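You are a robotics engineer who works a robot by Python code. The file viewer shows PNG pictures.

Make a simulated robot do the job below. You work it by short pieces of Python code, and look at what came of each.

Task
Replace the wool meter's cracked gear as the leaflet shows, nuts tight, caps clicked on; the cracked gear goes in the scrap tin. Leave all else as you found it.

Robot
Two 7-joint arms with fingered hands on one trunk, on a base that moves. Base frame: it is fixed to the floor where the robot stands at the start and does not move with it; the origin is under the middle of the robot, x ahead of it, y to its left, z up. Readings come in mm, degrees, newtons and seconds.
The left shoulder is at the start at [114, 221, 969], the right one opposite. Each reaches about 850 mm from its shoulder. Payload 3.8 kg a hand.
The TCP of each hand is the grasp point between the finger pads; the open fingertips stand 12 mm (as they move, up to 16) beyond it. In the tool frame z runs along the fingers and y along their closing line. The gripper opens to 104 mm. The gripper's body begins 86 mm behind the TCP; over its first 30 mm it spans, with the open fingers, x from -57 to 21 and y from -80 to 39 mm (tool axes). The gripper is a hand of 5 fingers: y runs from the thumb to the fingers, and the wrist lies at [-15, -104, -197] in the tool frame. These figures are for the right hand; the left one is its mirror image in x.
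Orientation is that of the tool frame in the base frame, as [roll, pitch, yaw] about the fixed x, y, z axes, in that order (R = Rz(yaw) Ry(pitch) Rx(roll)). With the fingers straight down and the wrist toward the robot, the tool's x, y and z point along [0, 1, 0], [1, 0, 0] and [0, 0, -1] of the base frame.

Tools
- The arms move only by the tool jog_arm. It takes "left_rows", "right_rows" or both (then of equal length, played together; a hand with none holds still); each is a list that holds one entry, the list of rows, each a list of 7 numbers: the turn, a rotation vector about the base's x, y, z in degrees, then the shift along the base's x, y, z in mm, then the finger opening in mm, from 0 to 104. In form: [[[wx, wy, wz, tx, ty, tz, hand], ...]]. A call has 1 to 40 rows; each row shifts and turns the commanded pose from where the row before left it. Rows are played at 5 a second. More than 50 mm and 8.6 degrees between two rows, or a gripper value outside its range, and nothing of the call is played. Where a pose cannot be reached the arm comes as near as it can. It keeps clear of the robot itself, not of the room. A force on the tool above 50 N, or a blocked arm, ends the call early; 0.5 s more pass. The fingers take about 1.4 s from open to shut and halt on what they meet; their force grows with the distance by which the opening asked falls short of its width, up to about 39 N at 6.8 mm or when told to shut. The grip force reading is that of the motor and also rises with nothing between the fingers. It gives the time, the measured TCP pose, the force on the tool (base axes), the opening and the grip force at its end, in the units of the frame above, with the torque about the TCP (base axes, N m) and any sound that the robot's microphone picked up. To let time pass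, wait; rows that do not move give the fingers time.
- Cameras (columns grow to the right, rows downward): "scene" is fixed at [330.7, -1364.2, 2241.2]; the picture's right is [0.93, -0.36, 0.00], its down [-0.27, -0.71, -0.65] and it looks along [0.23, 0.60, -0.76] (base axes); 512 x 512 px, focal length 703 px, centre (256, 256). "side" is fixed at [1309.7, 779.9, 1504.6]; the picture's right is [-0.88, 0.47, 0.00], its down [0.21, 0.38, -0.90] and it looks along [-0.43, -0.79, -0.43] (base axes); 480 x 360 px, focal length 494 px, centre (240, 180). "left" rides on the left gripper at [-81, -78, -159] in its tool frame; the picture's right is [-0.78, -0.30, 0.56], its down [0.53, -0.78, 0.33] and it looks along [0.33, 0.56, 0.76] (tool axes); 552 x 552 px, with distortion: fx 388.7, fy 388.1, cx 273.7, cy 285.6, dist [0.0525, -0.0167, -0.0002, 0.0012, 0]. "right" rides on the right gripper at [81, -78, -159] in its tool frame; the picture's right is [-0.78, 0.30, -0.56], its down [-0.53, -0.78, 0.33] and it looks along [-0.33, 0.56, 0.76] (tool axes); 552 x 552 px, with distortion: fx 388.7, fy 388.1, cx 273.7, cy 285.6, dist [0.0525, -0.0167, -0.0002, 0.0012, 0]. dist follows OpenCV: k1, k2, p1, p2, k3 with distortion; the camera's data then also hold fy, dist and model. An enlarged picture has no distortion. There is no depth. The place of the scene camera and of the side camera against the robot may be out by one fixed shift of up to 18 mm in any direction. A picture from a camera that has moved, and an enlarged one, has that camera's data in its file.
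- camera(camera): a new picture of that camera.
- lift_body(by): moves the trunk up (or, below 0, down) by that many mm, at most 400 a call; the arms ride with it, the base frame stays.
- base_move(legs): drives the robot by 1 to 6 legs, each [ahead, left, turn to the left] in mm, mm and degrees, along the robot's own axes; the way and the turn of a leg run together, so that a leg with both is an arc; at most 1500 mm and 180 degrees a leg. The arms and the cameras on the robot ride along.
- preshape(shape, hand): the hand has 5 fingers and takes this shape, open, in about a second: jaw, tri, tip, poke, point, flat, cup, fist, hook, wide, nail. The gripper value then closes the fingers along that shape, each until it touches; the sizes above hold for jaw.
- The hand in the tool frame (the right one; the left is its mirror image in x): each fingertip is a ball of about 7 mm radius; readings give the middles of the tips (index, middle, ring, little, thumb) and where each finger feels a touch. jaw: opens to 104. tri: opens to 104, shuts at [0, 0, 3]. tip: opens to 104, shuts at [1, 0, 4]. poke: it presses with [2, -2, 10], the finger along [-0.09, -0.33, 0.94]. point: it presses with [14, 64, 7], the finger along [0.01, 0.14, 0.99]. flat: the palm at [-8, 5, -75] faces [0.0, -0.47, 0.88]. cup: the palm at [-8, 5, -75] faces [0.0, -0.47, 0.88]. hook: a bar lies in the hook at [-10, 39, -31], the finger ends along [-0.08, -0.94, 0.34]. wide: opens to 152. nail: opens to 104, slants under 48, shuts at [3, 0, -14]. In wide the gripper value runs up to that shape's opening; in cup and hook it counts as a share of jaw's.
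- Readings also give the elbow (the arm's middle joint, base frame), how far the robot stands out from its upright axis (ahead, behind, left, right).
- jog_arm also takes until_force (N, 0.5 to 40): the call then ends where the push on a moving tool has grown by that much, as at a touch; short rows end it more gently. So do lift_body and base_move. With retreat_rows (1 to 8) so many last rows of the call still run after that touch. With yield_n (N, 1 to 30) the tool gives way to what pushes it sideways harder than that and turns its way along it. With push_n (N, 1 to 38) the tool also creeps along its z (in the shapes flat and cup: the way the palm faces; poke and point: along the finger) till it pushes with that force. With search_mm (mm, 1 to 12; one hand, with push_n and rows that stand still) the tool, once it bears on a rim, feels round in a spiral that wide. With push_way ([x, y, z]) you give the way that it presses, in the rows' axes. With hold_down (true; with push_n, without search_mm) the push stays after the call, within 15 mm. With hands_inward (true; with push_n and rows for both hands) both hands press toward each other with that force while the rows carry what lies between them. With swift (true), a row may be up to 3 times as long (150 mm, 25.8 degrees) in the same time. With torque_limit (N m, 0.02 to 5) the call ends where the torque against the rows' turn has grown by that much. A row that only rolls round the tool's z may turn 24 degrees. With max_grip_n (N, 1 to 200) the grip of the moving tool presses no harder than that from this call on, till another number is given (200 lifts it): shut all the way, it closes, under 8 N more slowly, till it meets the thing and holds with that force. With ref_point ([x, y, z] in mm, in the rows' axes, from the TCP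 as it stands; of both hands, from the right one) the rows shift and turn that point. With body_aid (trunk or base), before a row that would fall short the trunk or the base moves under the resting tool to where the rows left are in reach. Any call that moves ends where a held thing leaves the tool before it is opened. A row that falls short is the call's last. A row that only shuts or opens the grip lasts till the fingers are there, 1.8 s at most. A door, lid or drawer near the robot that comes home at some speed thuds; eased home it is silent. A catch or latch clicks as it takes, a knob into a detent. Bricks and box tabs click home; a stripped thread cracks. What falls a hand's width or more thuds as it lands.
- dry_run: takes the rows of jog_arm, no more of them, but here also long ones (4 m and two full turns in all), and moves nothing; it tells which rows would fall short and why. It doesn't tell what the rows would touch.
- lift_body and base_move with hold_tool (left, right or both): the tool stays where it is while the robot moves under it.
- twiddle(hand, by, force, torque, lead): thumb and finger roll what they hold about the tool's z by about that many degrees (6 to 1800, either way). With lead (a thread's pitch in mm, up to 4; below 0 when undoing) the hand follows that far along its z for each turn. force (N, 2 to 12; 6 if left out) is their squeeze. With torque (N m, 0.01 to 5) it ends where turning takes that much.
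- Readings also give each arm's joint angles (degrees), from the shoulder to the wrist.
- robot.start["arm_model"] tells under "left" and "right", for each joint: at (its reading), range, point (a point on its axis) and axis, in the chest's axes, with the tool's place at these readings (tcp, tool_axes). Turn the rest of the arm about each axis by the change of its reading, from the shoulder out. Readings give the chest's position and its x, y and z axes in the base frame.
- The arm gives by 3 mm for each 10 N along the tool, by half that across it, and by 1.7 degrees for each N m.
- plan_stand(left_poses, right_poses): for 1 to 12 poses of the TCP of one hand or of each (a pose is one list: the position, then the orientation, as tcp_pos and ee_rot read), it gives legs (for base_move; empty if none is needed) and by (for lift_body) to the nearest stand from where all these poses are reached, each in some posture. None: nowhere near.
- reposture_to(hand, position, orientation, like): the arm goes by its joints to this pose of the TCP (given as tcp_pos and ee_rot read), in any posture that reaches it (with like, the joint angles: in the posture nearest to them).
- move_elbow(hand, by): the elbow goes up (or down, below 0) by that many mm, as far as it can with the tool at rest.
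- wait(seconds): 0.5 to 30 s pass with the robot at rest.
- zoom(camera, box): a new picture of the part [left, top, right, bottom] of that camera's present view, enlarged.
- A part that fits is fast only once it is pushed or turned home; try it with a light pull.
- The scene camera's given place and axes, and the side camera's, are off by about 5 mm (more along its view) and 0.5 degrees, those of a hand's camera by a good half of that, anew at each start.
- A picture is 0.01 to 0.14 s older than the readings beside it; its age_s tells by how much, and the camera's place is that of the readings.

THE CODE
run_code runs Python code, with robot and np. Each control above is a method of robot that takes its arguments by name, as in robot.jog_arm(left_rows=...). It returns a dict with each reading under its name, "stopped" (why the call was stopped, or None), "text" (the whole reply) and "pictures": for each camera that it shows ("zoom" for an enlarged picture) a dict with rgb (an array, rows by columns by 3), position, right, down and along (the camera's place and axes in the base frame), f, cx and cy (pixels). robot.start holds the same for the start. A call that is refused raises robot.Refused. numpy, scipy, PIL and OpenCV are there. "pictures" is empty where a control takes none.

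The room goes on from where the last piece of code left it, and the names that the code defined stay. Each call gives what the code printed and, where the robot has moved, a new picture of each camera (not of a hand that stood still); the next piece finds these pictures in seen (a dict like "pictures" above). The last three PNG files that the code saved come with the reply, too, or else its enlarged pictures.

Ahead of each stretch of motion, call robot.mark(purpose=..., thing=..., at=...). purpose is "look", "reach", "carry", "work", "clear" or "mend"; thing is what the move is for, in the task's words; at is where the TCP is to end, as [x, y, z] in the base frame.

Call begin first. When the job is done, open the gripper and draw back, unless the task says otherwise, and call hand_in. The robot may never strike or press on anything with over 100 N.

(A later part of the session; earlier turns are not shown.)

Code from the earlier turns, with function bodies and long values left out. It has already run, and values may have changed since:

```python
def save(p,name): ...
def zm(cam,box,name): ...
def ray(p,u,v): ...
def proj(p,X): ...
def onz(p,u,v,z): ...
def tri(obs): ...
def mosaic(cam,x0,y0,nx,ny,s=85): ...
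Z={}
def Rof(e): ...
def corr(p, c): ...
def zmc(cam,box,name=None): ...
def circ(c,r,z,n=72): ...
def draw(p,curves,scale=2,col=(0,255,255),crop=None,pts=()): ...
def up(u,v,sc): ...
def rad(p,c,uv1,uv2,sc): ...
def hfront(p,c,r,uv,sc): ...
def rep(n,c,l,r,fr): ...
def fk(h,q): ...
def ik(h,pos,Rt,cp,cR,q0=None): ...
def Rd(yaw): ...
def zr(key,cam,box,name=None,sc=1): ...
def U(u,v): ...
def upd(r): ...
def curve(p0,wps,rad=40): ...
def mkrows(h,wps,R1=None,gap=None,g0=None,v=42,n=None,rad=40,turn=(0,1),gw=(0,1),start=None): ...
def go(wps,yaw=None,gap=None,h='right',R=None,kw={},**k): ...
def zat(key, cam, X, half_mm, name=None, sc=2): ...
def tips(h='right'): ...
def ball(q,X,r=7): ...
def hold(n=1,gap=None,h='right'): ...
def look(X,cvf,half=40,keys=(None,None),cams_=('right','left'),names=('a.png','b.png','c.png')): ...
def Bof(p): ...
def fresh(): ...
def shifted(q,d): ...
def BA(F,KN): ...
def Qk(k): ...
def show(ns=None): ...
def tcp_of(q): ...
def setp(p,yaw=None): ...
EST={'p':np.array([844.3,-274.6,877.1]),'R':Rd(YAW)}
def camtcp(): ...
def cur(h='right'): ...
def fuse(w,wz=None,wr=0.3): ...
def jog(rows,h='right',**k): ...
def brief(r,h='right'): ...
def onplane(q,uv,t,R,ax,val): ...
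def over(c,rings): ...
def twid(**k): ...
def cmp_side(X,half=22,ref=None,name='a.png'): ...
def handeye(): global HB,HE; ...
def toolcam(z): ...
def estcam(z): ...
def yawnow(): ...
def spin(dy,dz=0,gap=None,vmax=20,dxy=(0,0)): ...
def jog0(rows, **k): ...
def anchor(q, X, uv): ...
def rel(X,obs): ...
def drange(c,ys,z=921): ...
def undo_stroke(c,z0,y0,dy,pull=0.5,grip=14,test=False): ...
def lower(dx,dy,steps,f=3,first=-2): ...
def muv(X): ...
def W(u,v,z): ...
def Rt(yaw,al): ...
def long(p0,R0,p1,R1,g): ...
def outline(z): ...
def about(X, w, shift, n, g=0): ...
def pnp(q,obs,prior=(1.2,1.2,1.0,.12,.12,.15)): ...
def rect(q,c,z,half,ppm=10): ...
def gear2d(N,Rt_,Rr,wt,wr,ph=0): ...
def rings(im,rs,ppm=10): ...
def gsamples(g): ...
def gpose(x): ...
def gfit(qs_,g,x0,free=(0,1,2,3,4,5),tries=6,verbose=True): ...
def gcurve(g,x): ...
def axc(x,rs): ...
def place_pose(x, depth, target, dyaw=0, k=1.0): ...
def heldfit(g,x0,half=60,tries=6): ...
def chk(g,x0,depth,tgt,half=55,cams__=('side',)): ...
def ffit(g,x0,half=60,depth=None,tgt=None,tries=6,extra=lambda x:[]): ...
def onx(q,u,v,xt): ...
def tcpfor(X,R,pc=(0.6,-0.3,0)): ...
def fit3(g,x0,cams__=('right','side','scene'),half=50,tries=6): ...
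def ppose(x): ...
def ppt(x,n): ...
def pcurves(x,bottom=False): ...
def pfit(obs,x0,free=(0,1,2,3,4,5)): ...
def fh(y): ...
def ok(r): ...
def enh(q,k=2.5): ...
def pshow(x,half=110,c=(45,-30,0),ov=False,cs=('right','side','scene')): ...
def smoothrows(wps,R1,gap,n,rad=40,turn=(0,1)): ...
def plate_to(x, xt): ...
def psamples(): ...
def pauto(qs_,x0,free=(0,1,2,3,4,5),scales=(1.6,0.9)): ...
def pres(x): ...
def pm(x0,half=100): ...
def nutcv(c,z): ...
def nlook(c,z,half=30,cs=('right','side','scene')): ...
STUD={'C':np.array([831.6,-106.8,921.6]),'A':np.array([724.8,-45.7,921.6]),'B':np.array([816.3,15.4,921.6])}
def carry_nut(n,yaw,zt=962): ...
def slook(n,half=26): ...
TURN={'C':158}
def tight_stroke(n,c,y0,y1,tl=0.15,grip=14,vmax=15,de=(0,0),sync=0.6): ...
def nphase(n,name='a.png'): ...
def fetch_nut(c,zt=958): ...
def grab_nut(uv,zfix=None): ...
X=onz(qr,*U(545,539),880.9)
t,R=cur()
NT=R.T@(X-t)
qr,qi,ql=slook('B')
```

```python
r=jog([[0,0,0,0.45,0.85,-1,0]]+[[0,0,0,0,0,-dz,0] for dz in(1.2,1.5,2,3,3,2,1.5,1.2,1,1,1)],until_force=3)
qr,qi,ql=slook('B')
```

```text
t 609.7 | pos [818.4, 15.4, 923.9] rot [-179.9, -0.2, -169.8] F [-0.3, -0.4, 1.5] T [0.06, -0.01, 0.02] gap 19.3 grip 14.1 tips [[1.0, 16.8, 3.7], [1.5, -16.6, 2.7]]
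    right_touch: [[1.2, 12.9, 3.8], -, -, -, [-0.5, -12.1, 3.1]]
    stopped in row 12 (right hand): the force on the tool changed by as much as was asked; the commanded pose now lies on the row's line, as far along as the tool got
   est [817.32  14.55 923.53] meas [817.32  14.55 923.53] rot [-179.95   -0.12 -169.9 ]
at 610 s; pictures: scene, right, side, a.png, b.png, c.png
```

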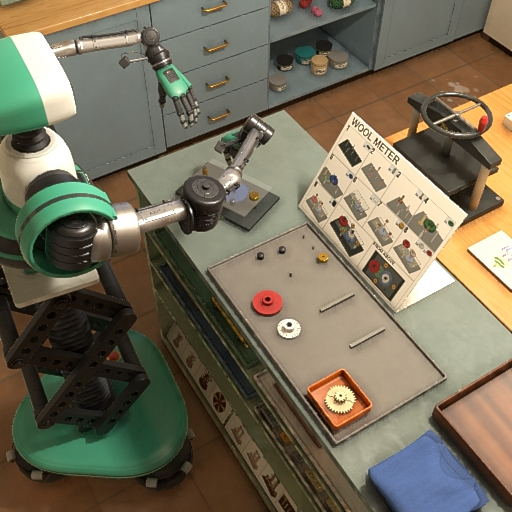

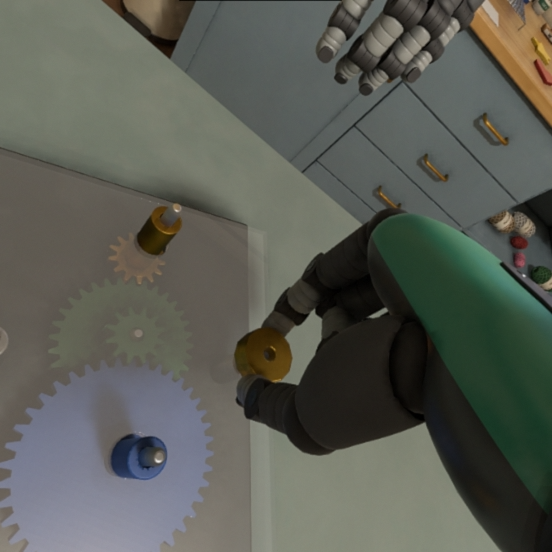

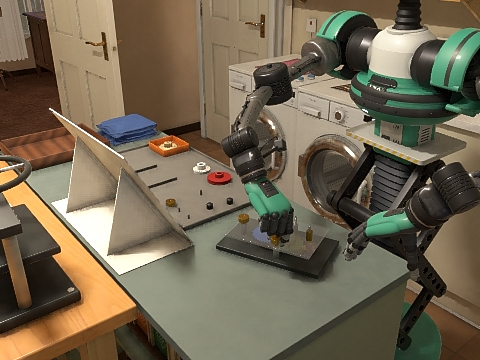

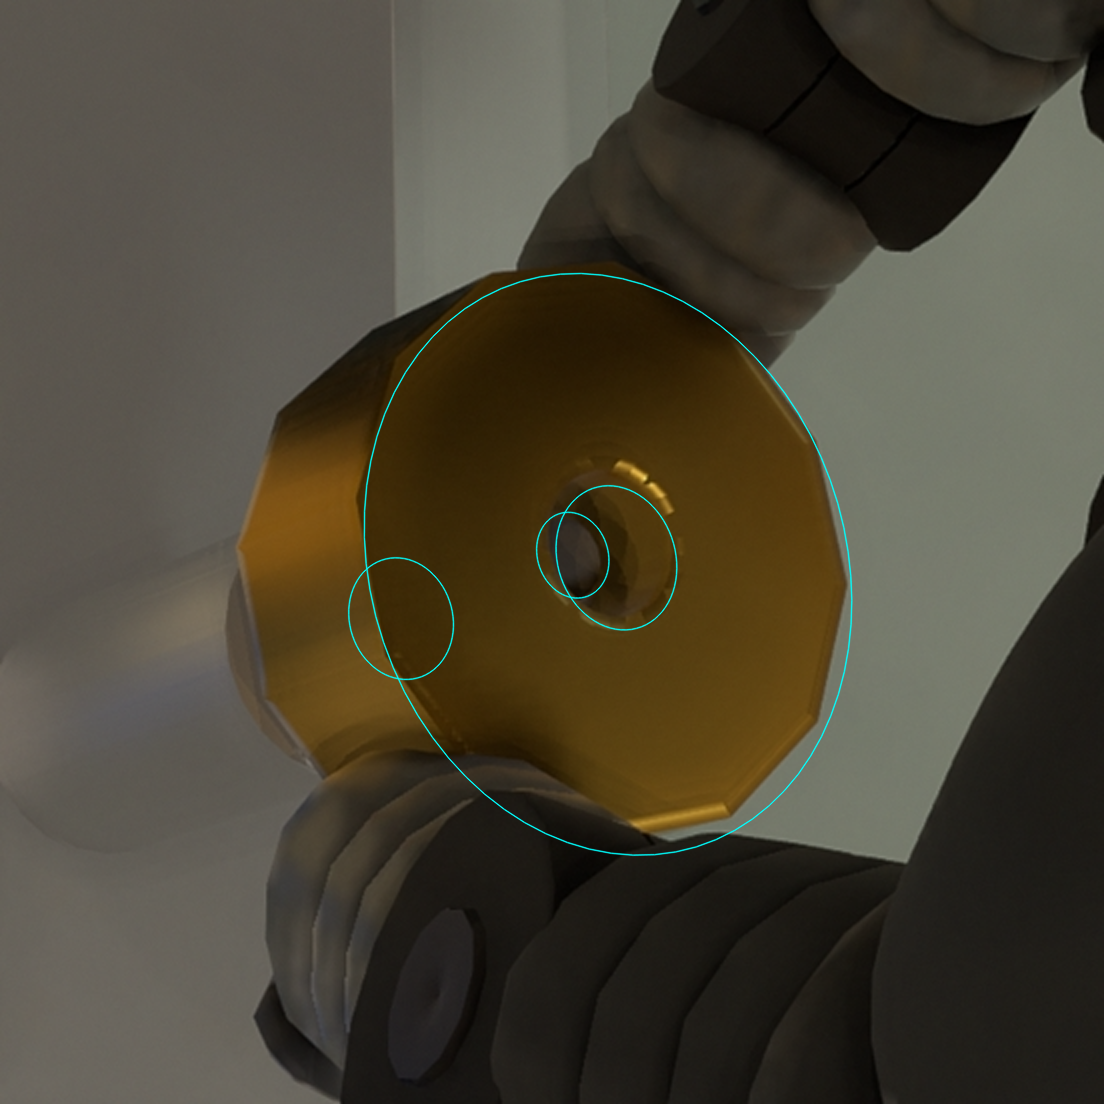

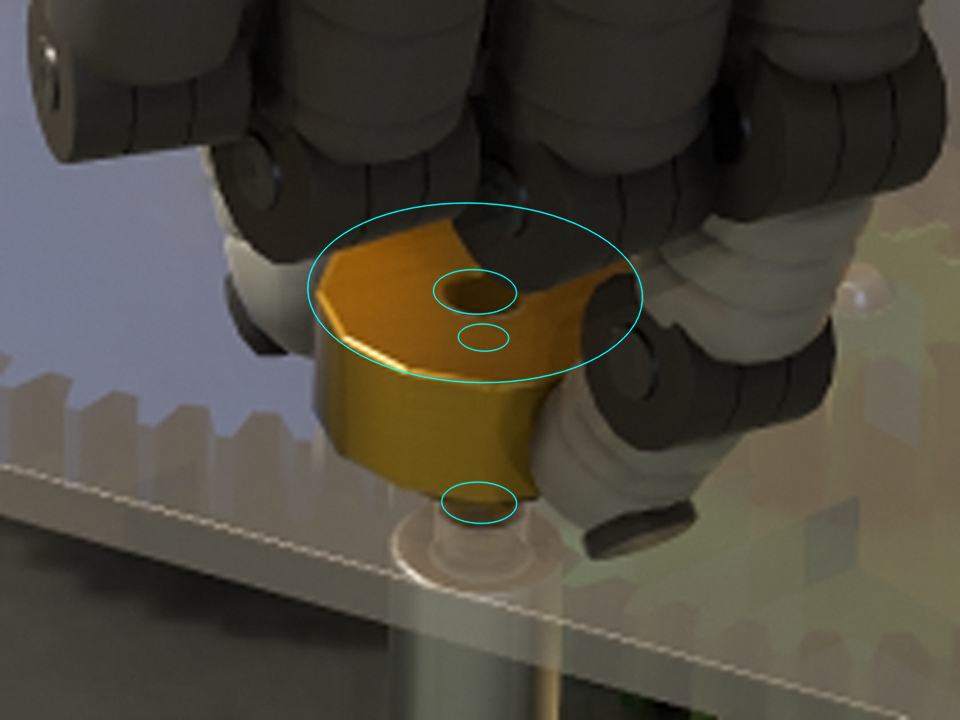

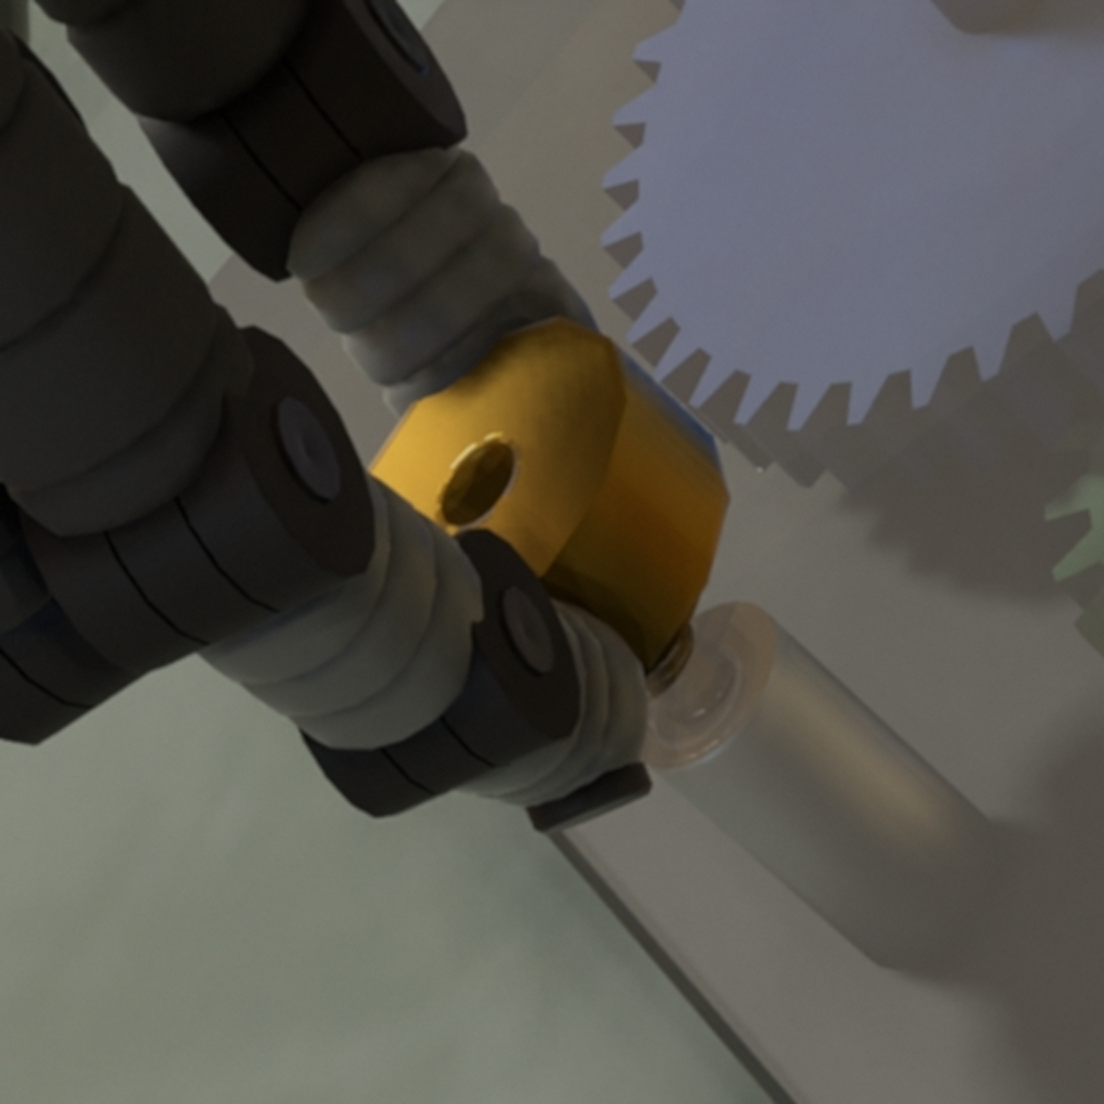

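```python
robot.mark(purpose='work',thing='nut',at=[816.3,15.4,921])
cB=(816.5,15.2);p,_=cur()
r=jog0(spin(60-yawnow(),-0.7,0,15,dxy=(cB[0]-p[0],cB[1]-p[1])),torque_limit=0.15);TURN['B']=130
if ok(r):
    for i in range(3):
        r,go_on=tight_stroke('B',cB,190,60,sync=0.35)
        if not go_on: break
try: cmp_side([*STUD['B'][:2],918])
except Exception as e: print(e)
```

```text
t 612.2 | pos [816.3, 15.1, 922.6] rot [179.7, -0.5, 60.1] F [-3.3, -0.8, 0.0] T [0.0, 0.04, 0.03] gap 20.2 grip 14.0 tips [[0.0, 16.4, 3.2], [-1.2, -18.5, 3.1]]
    right_touch: [[-0.3, 11.9, 3.4], -, -, -, [-0.3, -13.7, 3.2]]
t 613.7 | pos [817.0, 16.1, 922.0] rot [180.0, -0.2, 60.0] F [0.0, -0.6, 0.7] T [-0.01, 0.03, 0.02] gap 30.7 grip 0.0 tips [[0.0, 23.6, 4.7], [-0.1, -25.1, 2.6]]
    right_mean force: [-1.29, -0.03, 0.35]
   est [816.97  15.82 922.49] meas [817.84  16.97 921.85] rot [-179.97   -0.15   60.  ]
t 617.0 | pos [815.7, 16.9, 923.8] rot [-179.8, -0.5, -170.1] F [1.2, 1.5, 0.0] T [0.0, -0.02, -0.02] gap 18.3 grip 13.8 tips [[2.2, 15.8, 4.4], [0.2, -17.8, 2.3]]
    right_touch: [[1.1, 11.6, 4.5], -, -, -, [0.5, -13.1, 3.1]]
t 620.1 | pos [815.1, 14.0, 922.8] rot [180.0, 0.0, 60.2] F [-1.7, -0.4, 0.5] T [0.02, 0.01, 0.04] gap 16.6 grip 13.8 tips [[2.2, 15.8, 4.4], [0.2, -18.0, 3.3]]
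    right_touch: [[1.3, 12.3, 3.8], -, -, -, [0.9, -13.0, 2.4]]
   turned 260
t 622.2 | pos [817.4, 15.0, 924.4] rot [180.0, 0.0, 60.2] F [-0.1, 0.3, -0.1] T [0.02, 0.02, -0.03] gap 34.2 grip 0.0 tips [[-0.4, 23.7, 4.1], [-0.1, -23.8, 3.0]]
    right_mean force: [-0.29, 0.02, -0.49]
   est [816.76  15.4  924.13] meas [817.23  15.77 924.41] rot [-179.98   -0.1    60.07]
t 625.3 | pos [816.1, 16.1, 923.6] rot [-179.9, 0.1, -169.9] F [-0.5, 0.4, 0.1] T [-0.02, 0.01, 0.06] gap 22.1 grip 13.1 tips [[-0.1, 17.2, 3.9], [0.1, -18.0, 3.0]]
    right_touch: [[-0.9, 12.7, 3.9], -, -, -, [0.6, -13.6, 3.1]]
t 627.9 | pos [815.4, 15.4, 922.5] rot [-179.8, -0.4, 60.0] F [-1.2, 1.6, -0.2] T [-0.01, -0.03, 0.1] gap 19.8 grip 14.2 tips [[-0.4, 16.2, 4.6], [0.1, -18.0, 3.0]]
    right_touch: [[-0.9, 12.1, 4.1], -, -, -, [1.0, -12.2, 3.5]]
   turned 390
t 629.4 | pos [815.1, 14.5, 924.9] rot [-179.9, -0.5, 60.3] F [-0.6, 0.8, -0.5] T [-0.01, -0.01, -0.01] gap 32.2 grip 0.0 tips [[-0.6, 24.6, 4.1], [-0.3, -24.8, 2.4]]
    right_mean force: [-0.2, 0.48, -0.68]
   est [816.14  14.9  923.82] meas [815.47  14.33 924.21] rot [-179.95   -0.24   60.11]
t 632.7 | pos [816.5, 15.3, 923.6] rot [179.9, -0.2, -170.1] F [-0.1, 1.2, -0.2] T [0.06, -0.05, -0.02] gap 21.6 grip 13.9 tips [[1.3, 17.4, 4.4], [-0.5, -16.7, 3.0]]
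    right_touch: [[-0.2, 12.5, 3.9], -, -, -, [0.5, -11.8, 3.3]]
t 635.5 | pos [816.4, 13.6, 923.4] rot [-180.0, -0.2, 60.0] F [-1.2, 0.2, 0.1] T [0.01, -0.05, 0.03] gap 20.5 grip 13.9 tips [[-0.1, 15.7, 3.7], [-0.8, -17.8, 2.8]]
    right_touch: [[-1.7, 12.4, 3.8], -, -, -, [1.1, -13.0, 3.0]]
   turned 520
at 636 s; pictures: scene, right, side, a.png
```

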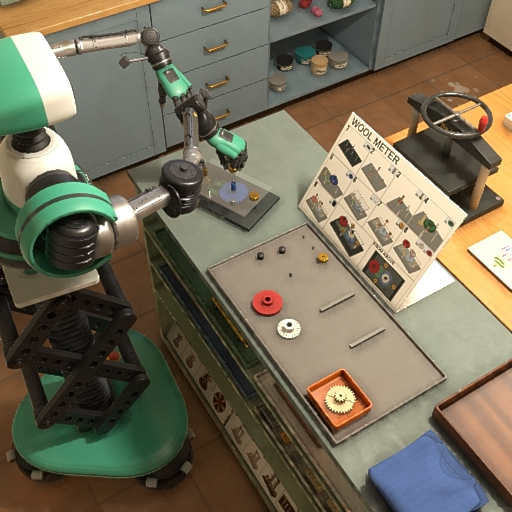

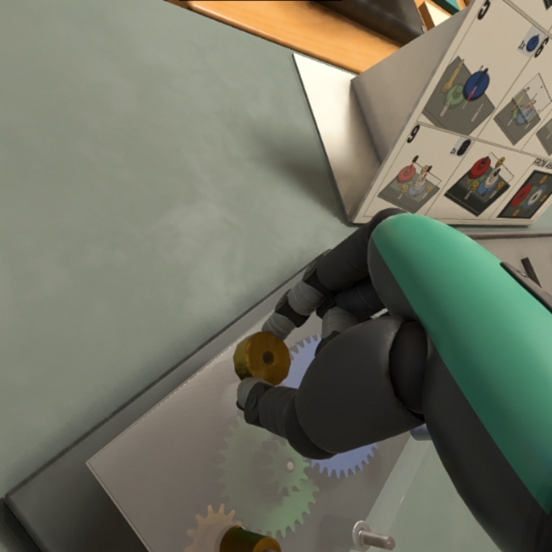

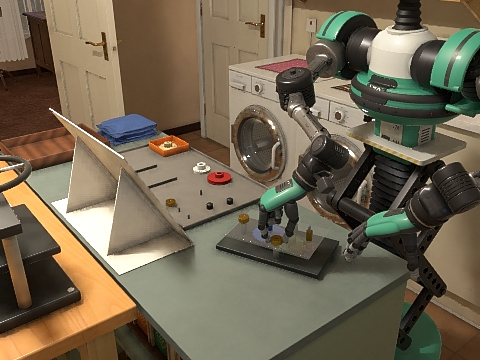

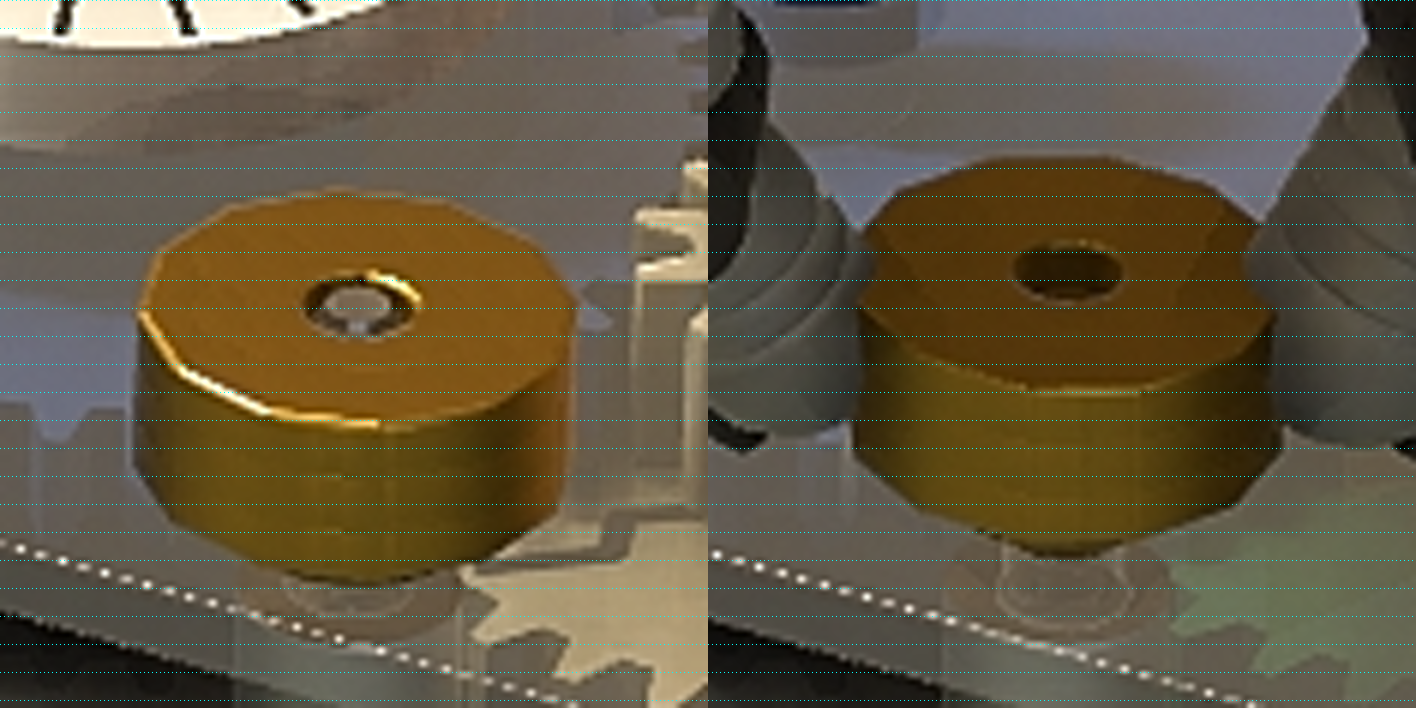

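```python
for i in range(6):
    r,go_on=tight_stroke('B',cB,190,60,sync=0.35,tl=0.17)
    if not go_on: break
cmp_side([*STUD['B'][:2],918])
```

```text
t 637.0 | pos [816.4, 13.7, 923.2] rot [-180.0, -0.1, 60.0] F [-0.7, -0.5, 0.2] T [0.03, 0.02, -0.03] gap 31.6 grip 0.1 tips [[0.3, 23.9, 4.1], [0.2, -24.1, 2.8]]
    right_mean force: [-0.23, -0.11, 0.1]
   est [816.57  15.04 923.25] meas [816.71  14.73 923.24] rot [-179.97   -0.19   60.  ]
t 640.4 | pos [816.3, 15.5, 923.1] rot [-179.7, -0.3, -170.1] F [0.2, 0.7, 0.4] T [0.01, -0.01, 0.01] gap 19.7 grip 11.5 tips [[0.8, 17.1, 3.5], [0.0, -17.7, 2.8]]
    right_touch: [[-1.3, 12.7, 4.0], -, -, -, [0.6, -12.8, 3.2]]
t 642.9 | pos [815.6, 15.5, 922.7] rot [179.9, -0.2, 60.1] F [-0.9, -0.6, 1.0] T [-0.01, 0.04, 0.01] gap 19.8 grip 13.9 tips [[0.8, 16.3, 4.2], [0.0, -17.7, 2.8]]
    right_touch: [[-1.6, 11.6, 4.4], -, -, -, [0.7, -13.1, 2.2]]
   turned 650
t 644.4 | pos [815.9, 15.6, 922.5] rot [179.9, -0.1, 60.1] F [0.3, 0.2, -0.3] T [-0.02, -0.01, 0.01] gap 31.2 grip 0.1 tips [[0.1, 24.8, 3.7], [-0.1, -25.4, 3.2]]
    right_mean force: [-0.5, -0.27, 0.27]
   est [816.46  15.36 922.8 ] meas [816.38  15.66 922.63] rot [179.99  -0.16  60.04]
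t 647.8 | pos [815.3, 14.6, 924.0] rot [-180.0, -0.3, -169.8] F [-0.9, 0.3, -0.2] T [0.02, 0.02, 0.03] gap 18.9 grip 14.3 tips [[-0.1, 17.2, 4.2], [-1.0, -18.0, 3.0]]
    right_touch: [[-0.8, 12.4, 3.4], -, -, -, [0.7, -13.0, 3.2]]
t 650.4 | pos [815.5, 14.6, 924.0] rot [-179.7, -0.2, 59.9] F [-2.9, 0.1, -0.3] T [-0.03, -0.05, 0.05] gap 20.2 grip 14.0 tips [[-0.1, 17.2, 4.2], [-0.7, -18.1, 3.3]]
    right_touch: [[-0.9, 13.1, 3.8], -, -, -, [0.2, -12.9, 2.7]]
   turned 780
t 651.9 | pos [816.8, 14.2, 924.3] rot [-179.8, -0.1, 60.0] F [-0.2, -0.3, -0.9] T [-0.01, -0.01, -0.02] gap 33.5 grip 0.0 tips [[-0.1, 23.8, 4.1], [-0.2, -25.2, 2.6]]
    right_mean force: [-0.7, -0.05, -0.79]
   est [816.71  15.03 923.36] meas [817.1   14.73 924.89] rot [-179.94   -0.14   60.  ]
t 655.2 | pos [815.9, 14.6, 923.0] rot [-180.0, -0.1, -170.3] F [1.5, 0.9, 0.1] T [0.04, -0.01, 0.0] gap 22.3 grip 14.0 tips [[1.5, 18.0, 3.9], [0.2, -16.8, 3.0]]
    right_touch: [[0.3, 13.3, 3.5], -, -, -, [1.2, -12.3, 2.2]]
t 657.9 | pos [816.0, 15.8, 923.4] rot [-179.6, -0.5, 59.9] F [-0.8, -0.1, -0.1] T [0.0, 0.02, 0.05] gap 21.5 grip 15.0 tips [[-0.3, 17.1, 2.8], [0.0, -17.6, 2.6]]
    right_touch: [[-1.3, 13.4, 4.2], -, -, -, [0.9, -12.6, 3.4]]
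   turned 910
t 659.4 | pos [816.1, 15.7, 923.4] rot [-179.7, -0.4, 60.1] F [1.0, -0.2, 0.0] T [-0.03, 0.01, -0.01] gap 33.4 grip 0.1 tips [[0.8, 24.2, 4.6], [-0.1, -23.8, 3.3]]
    right_mean force: [-0.17, 0.15, -0.41]
   est [816.74  15.61 922.51] meas [817.18  16.36 923.14] rot [-179.86   -0.23   60.04]
t 662.7 | pos [815.8, 15.6, 921.2] rot [-179.7, -0.4, -170.3] F [-1.0, 1.7, -0.7] T [0.01, 0.0, 0.01] gap 23.7 grip 14.3 tips [[1.2, 17.9, 4.6], [0.4, -17.2, 2.3]]
    right_touch: [[0.3, 14.2, 4.5], -, -, -, [1.7, -12.7, 1.8]]
t 665.2 | pos [816.0, 14.5, 922.7] rot [-179.8, -0.4, 59.7] F [-1.8, 1.8, 0.3] T [0.02, 0.03, 0.04] gap 21.6 grip 13.9 tips [[0.0, 17.2, 3.4], [0.1, -18.5, 3.3]]
    right_touch: [[-0.7, 12.4, 4.3], -, -, -, [1.3, -14.1, 3.2]]
   turned 1040
t 666.8 | pos [816.4, 14.0, 922.3] rot [-179.8, -0.3, 60.0] F [-0.3, -0.2, -0.3] T [0.01, 0.01, 0.0] gap 34.3 grip 0.1 tips [[0.2, 23.0, 3.9], [-0.3, -24.4, 3.0]]
    right_mean force: [-0.78, 0.81, -0.87]
   est [816.98  14.95 921.69] meas [817.86  14.5  921.46] rot [-179.84   -0.25   60.  ]
t 670.3 | pos [814.6, 14.5, 923.2] rot [-179.9, -0.4, -170.1] F [-0.3, -0.2, -0.5] T [0.01, -0.03, 0.02] gap 22.7 grip 13.9 tips [[0.4, 18.1, 4.0], [0.0, -17.6, 3.1]]
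    right_touch: [[0.3, 14.6, 4.5], -, -, -, [0.3, -11.5, 3.3]]
t 673.0 | pos [814.8, 15.1, 922.9] rot [-179.9, -0.4, 59.7] F [0.2, 4.1, 0.4] T [0.02, -0.01, 0.04] gap 22.6 grip 10.1 tips [[0.4, 18.1, 4.0], [0.2, -18.3, 3.3]]
    right_touch: [[-0.9, 13.4, 3.8], -, -, -, [1.9, -13.0, 3.1]]
   turned 1170
t 674.5 | pos [814.7, 14.7, 923.8] rot [-179.9, -0.2, 60.0] F [0.0, -0.3, 0.9] T [-0.01, 0.01, -0.02] gap 33.6 grip 0.0 tips [[1.0, 22.6, 3.8], [0.0, -24.2, 2.4]]
    right_mean force: [0.24, 1.07, 0.17]
   est [816.02  15.1  922.01] meas [815.12  14.91 923.05] rot [-179.86   -0.24   60.  ]
t 677.9 | pos [816.3, 15.4, 922.1] rot [-179.7, -0.3, -170.1] F [-0.2, 0.2, -0.6] T [0.03, 0.02, 0.03] gap 23.2 grip 13.8 tips [[-0.4, 17.4, 2.6], [0.3, -17.6, 3.1]]
    right_touch: [[-1.3, 14.0, 4.3], -, -, -, [0.8, -12.0, 2.3]]
t 680.4 | pos [815.6, 14.8, 922.6] rot [-179.8, -0.5, 59.8] F [-2.3, 2.1, -0.2] T [0.05, 0.08, 0.04] gap 20.9 grip 14.2 tips [[-0.7, 17.3, 3.6], [-0.1, -17.9, 2.9]]
    right_touch: [[-1.2, 13.1, 3.1], -, -, -, [1.1, -12.2, 3.5]]
   turned 1300
at 680 s; pictures: scene, side, a.png
```

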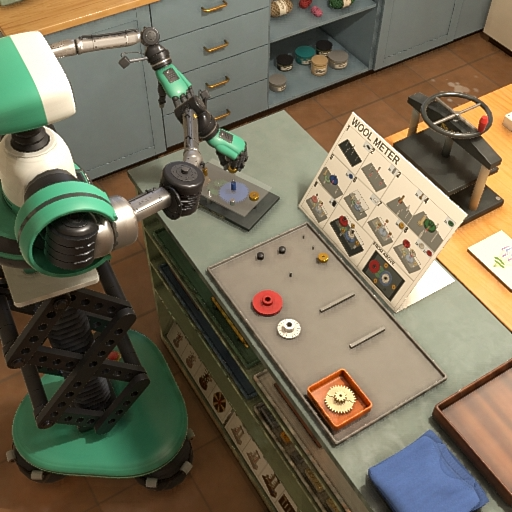

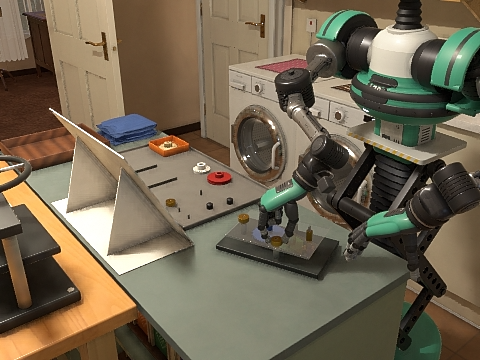

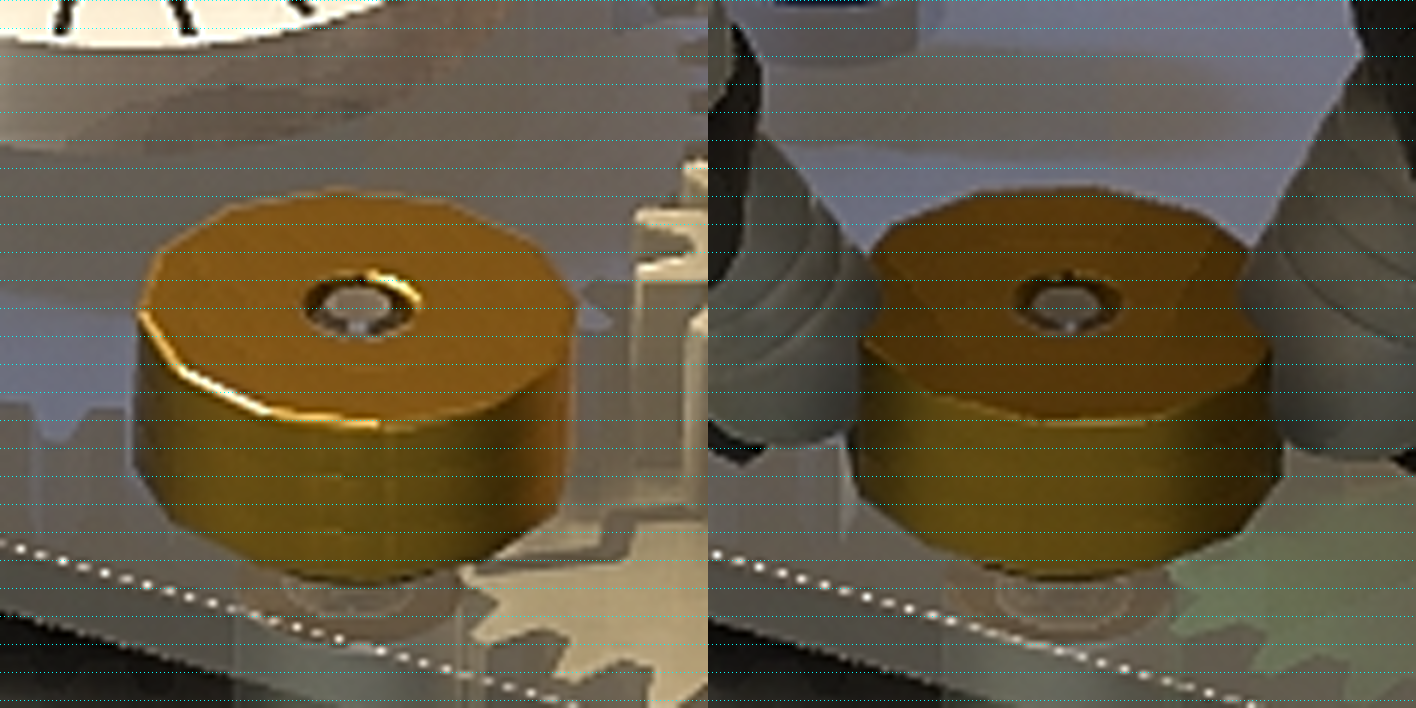

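```python
TURN['B']=1560
r,go_on=tight_stroke('B',cB,190,60,sync=0.6,tl=0.24,grip=16,vmax=6)
cmp_side([*STUD['B'][:2],918])
```

```text
t 681.9 | pos [816.5, 12.9, 922.4] rot [-180.0, -0.5, 60.1] F [-0.2, -0.6, -0.8] T [-0.01, -0.03, 0.03] gap 35.7 grip 0.0 tips [[0.7, 24.2, 4.2], [0.1, -24.8, 3.4]]
    right_mean force: [-0.62, 1.03, 0.03]
   est [816.82  14.42 921.61] meas [817.04  13.9  921.95] rot [-179.94   -0.39   60.06]
t 685.1 | pos [816.6, 15.2, 920.5] rot [-179.8, -0.4, -170.4] F [0.1, 1.0, 1.1] T [0.0, 0.02, 0.0] gap 24.4 grip 16.2 tips [[-0.1, 18.8, 3.3], [-0.5, -19.0, 3.2]]
    right_touch: [[-1.7, 12.0, 3.6], -, -, -, [2.3, -13.7, 2.9]]
t 690.6 | pos [816.8, 15.4, 920.3] rot [-179.7, -0.5, 60.0] F [1.0, 1.9, -0.3] T [0.0, -0.01, 0.11] gap 22.0 grip 16.0 tips [[-0.2, 17.2, 3.7], [-1.3, -17.7, 2.3]]
    right_touch: [[0.2, 12.7, 3.9], -, -, -, [0.0, -13.2, 2.4]]
   turned 1690
at 691 s; pictures: scene, side, a.png
```

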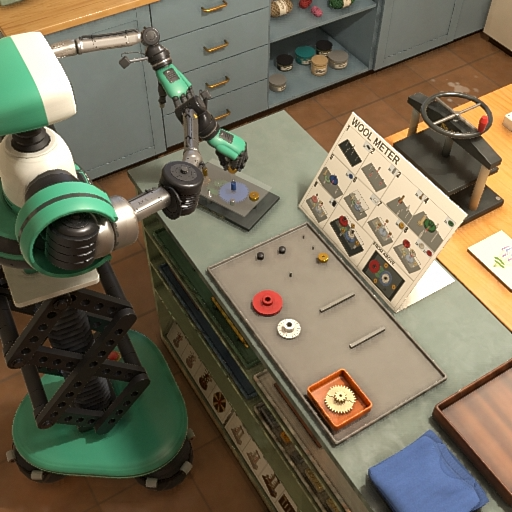

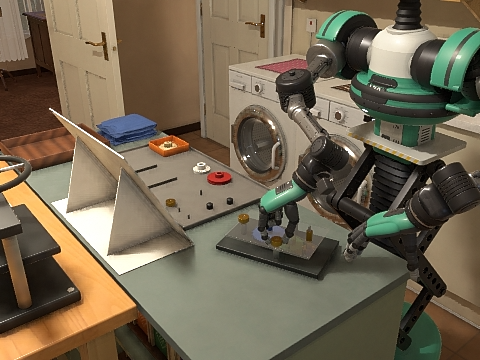

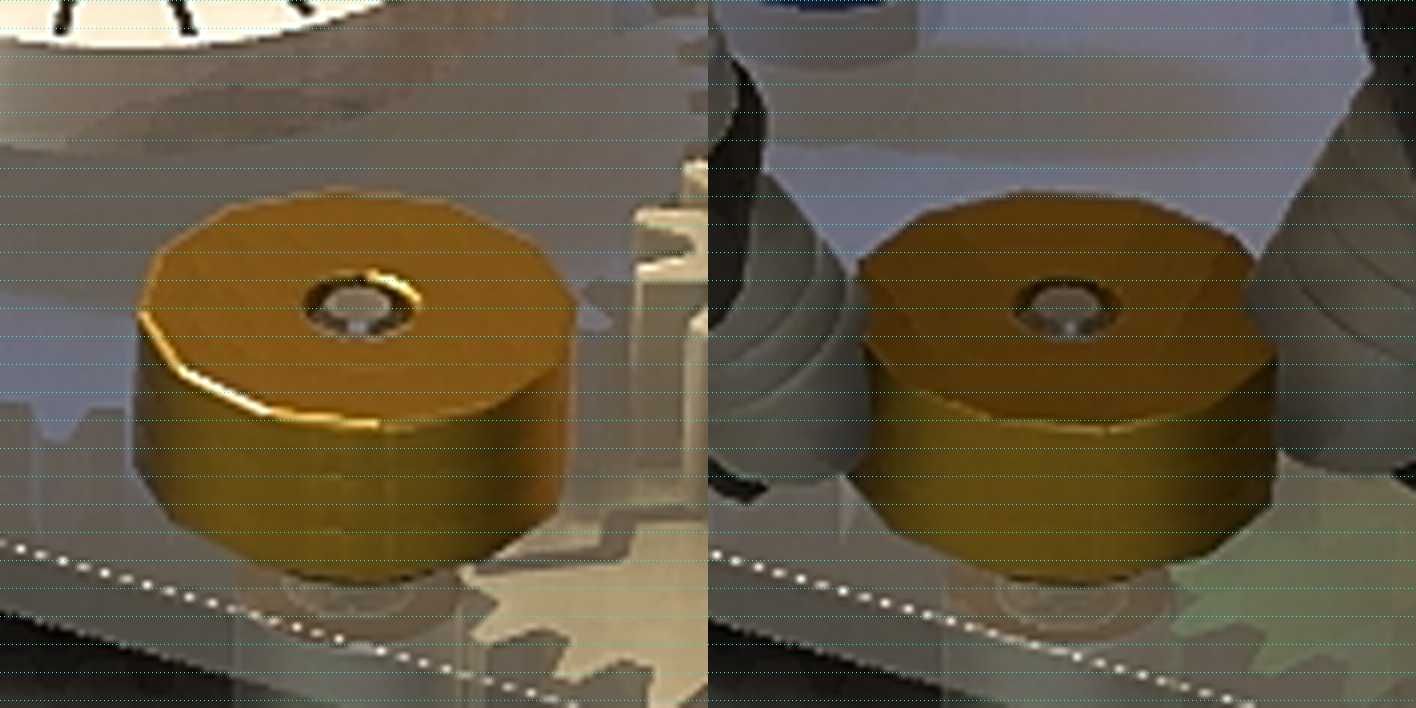

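```python
r,go_on=tight_stroke('B',cB,108,60,sync=0.5,tl=0.27,grip=16,vmax=3)
cmp_side([*STUD['B'][:2],918])
```

```text
t 692.7 | pos [816.3, 15.8, 922.6] rot [-179.6, -0.4, 59.8] F [0.6, -0.3, 0.0] T [-0.01, 0.01, -0.03] gap 34.8 grip 0.1 tips [[0.5, 23.7, 3.9], [0.4, -25.8, 2.7]]
    right_mean force: [-0.02, 0.3, -0.36]
   est [816.54  15.58 920.82] meas [816.59  15.96 921.6 ] rot [-179.77   -0.4    59.9 ]
t 695.0 | pos [815.9, 15.3, 919.7] rot [-180.0, -0.4, 108.2] F [1.4, 0.8, 0.5] T [-0.01, -0.02, 0.07] gap 25.0 grip 16.1 tips [[-0.2, 16.5, 3.3], [-0.1, -18.1, 1.7]]
    right_touch: [[-1.8, 12.8, 3.3], -, -, -, [1.1, -13.1, 1.8]]
t 699.4 | pos [813.9, 11.6, 920.9] rot [-179.9, 0.1, 60.2] F [-2.5, -5.5, 1.5] T [-0.03, 0.04, 0.18] gap 20.0 grip 16.1 tips [[-0.5, 15.4, 4.1], [-1.8, -18.9, 2.0]]
    right_touch: [[1.4, 11.9, 3.7], -, -, -, [1.4, -14.6, 1.5]]
   turned 1738
at 699 s; pictures: scene, right, side, a.png
```

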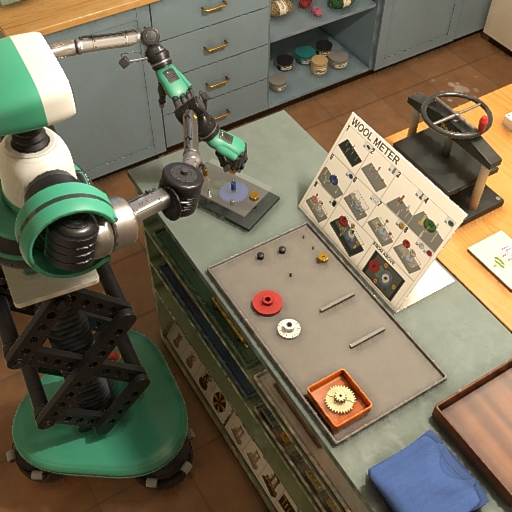

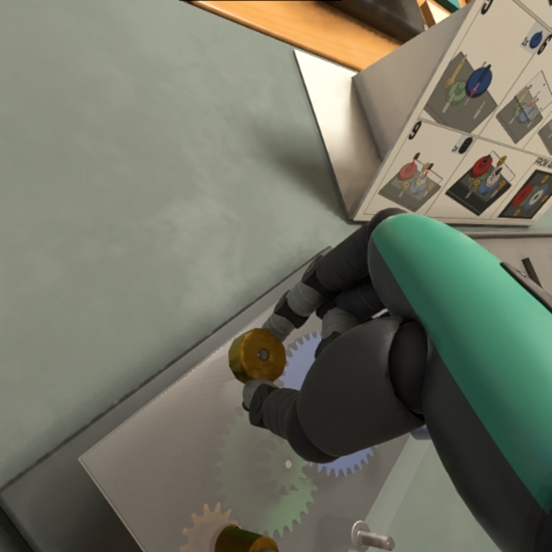

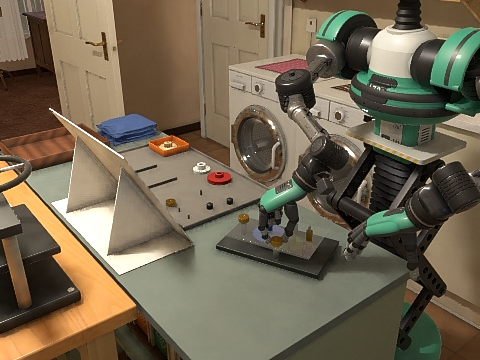

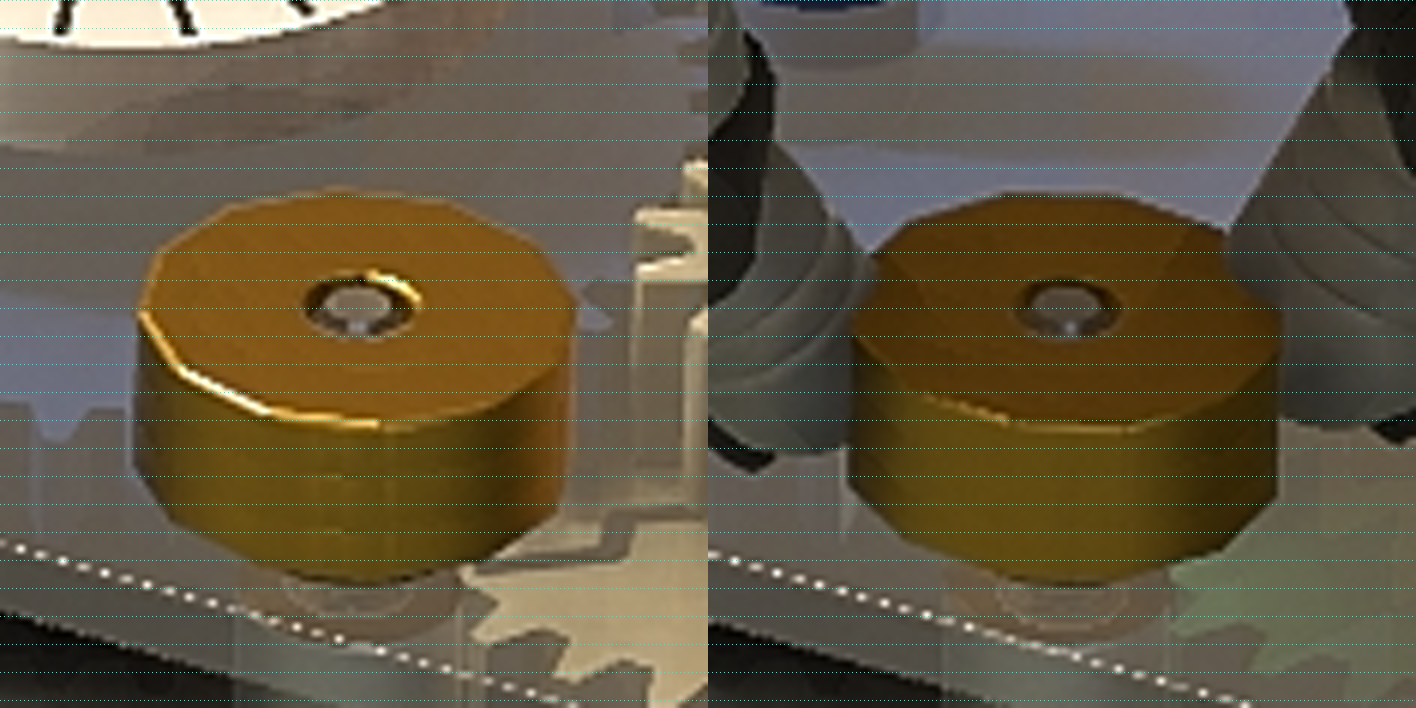

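```python
qr,qi=fetch_nut([929.7,-338.9],zt=962)
cmp_side([*STUD['B'][:2],918],name='c.png')
```

```text
t 701.3 | pos [815.5, 12.1, 920.4] rot [-179.9, 0.1, 60.2] F [0.3, -0.3, 0.1] T [-0.01, 0.02, -0.03] gap 33.7 grip 0.0 tips [[0.3, 22.5, 3.5], [-0.3, -26.2, 2.6]]
    right_mean force: [-0.86, -1.59, 0.64]
   est [815.83  13.82 920.07] meas [815.55  13.22 919.99] rot [-179.86   -0.05   60.14]
t 704.6 | pos [931.3, -337.8, 895.8] rot [-179.8, 0.1, 98.7] F [0.0, 0.2, -0.1] T [-0.04, 0.02, -0.01] gap 35.1 grip 0.1 tips [[0.0, 24.1, 3.9], [-0.3, -26.2, 2.6]]
   est [ 930.6  -338.57  895.86] meas [ 931.35 -336.68  895.42] rot [-179.94    0.03   98.91]
at 705 s; pictures: scene, right, side, a.png, b.png, c.png
```

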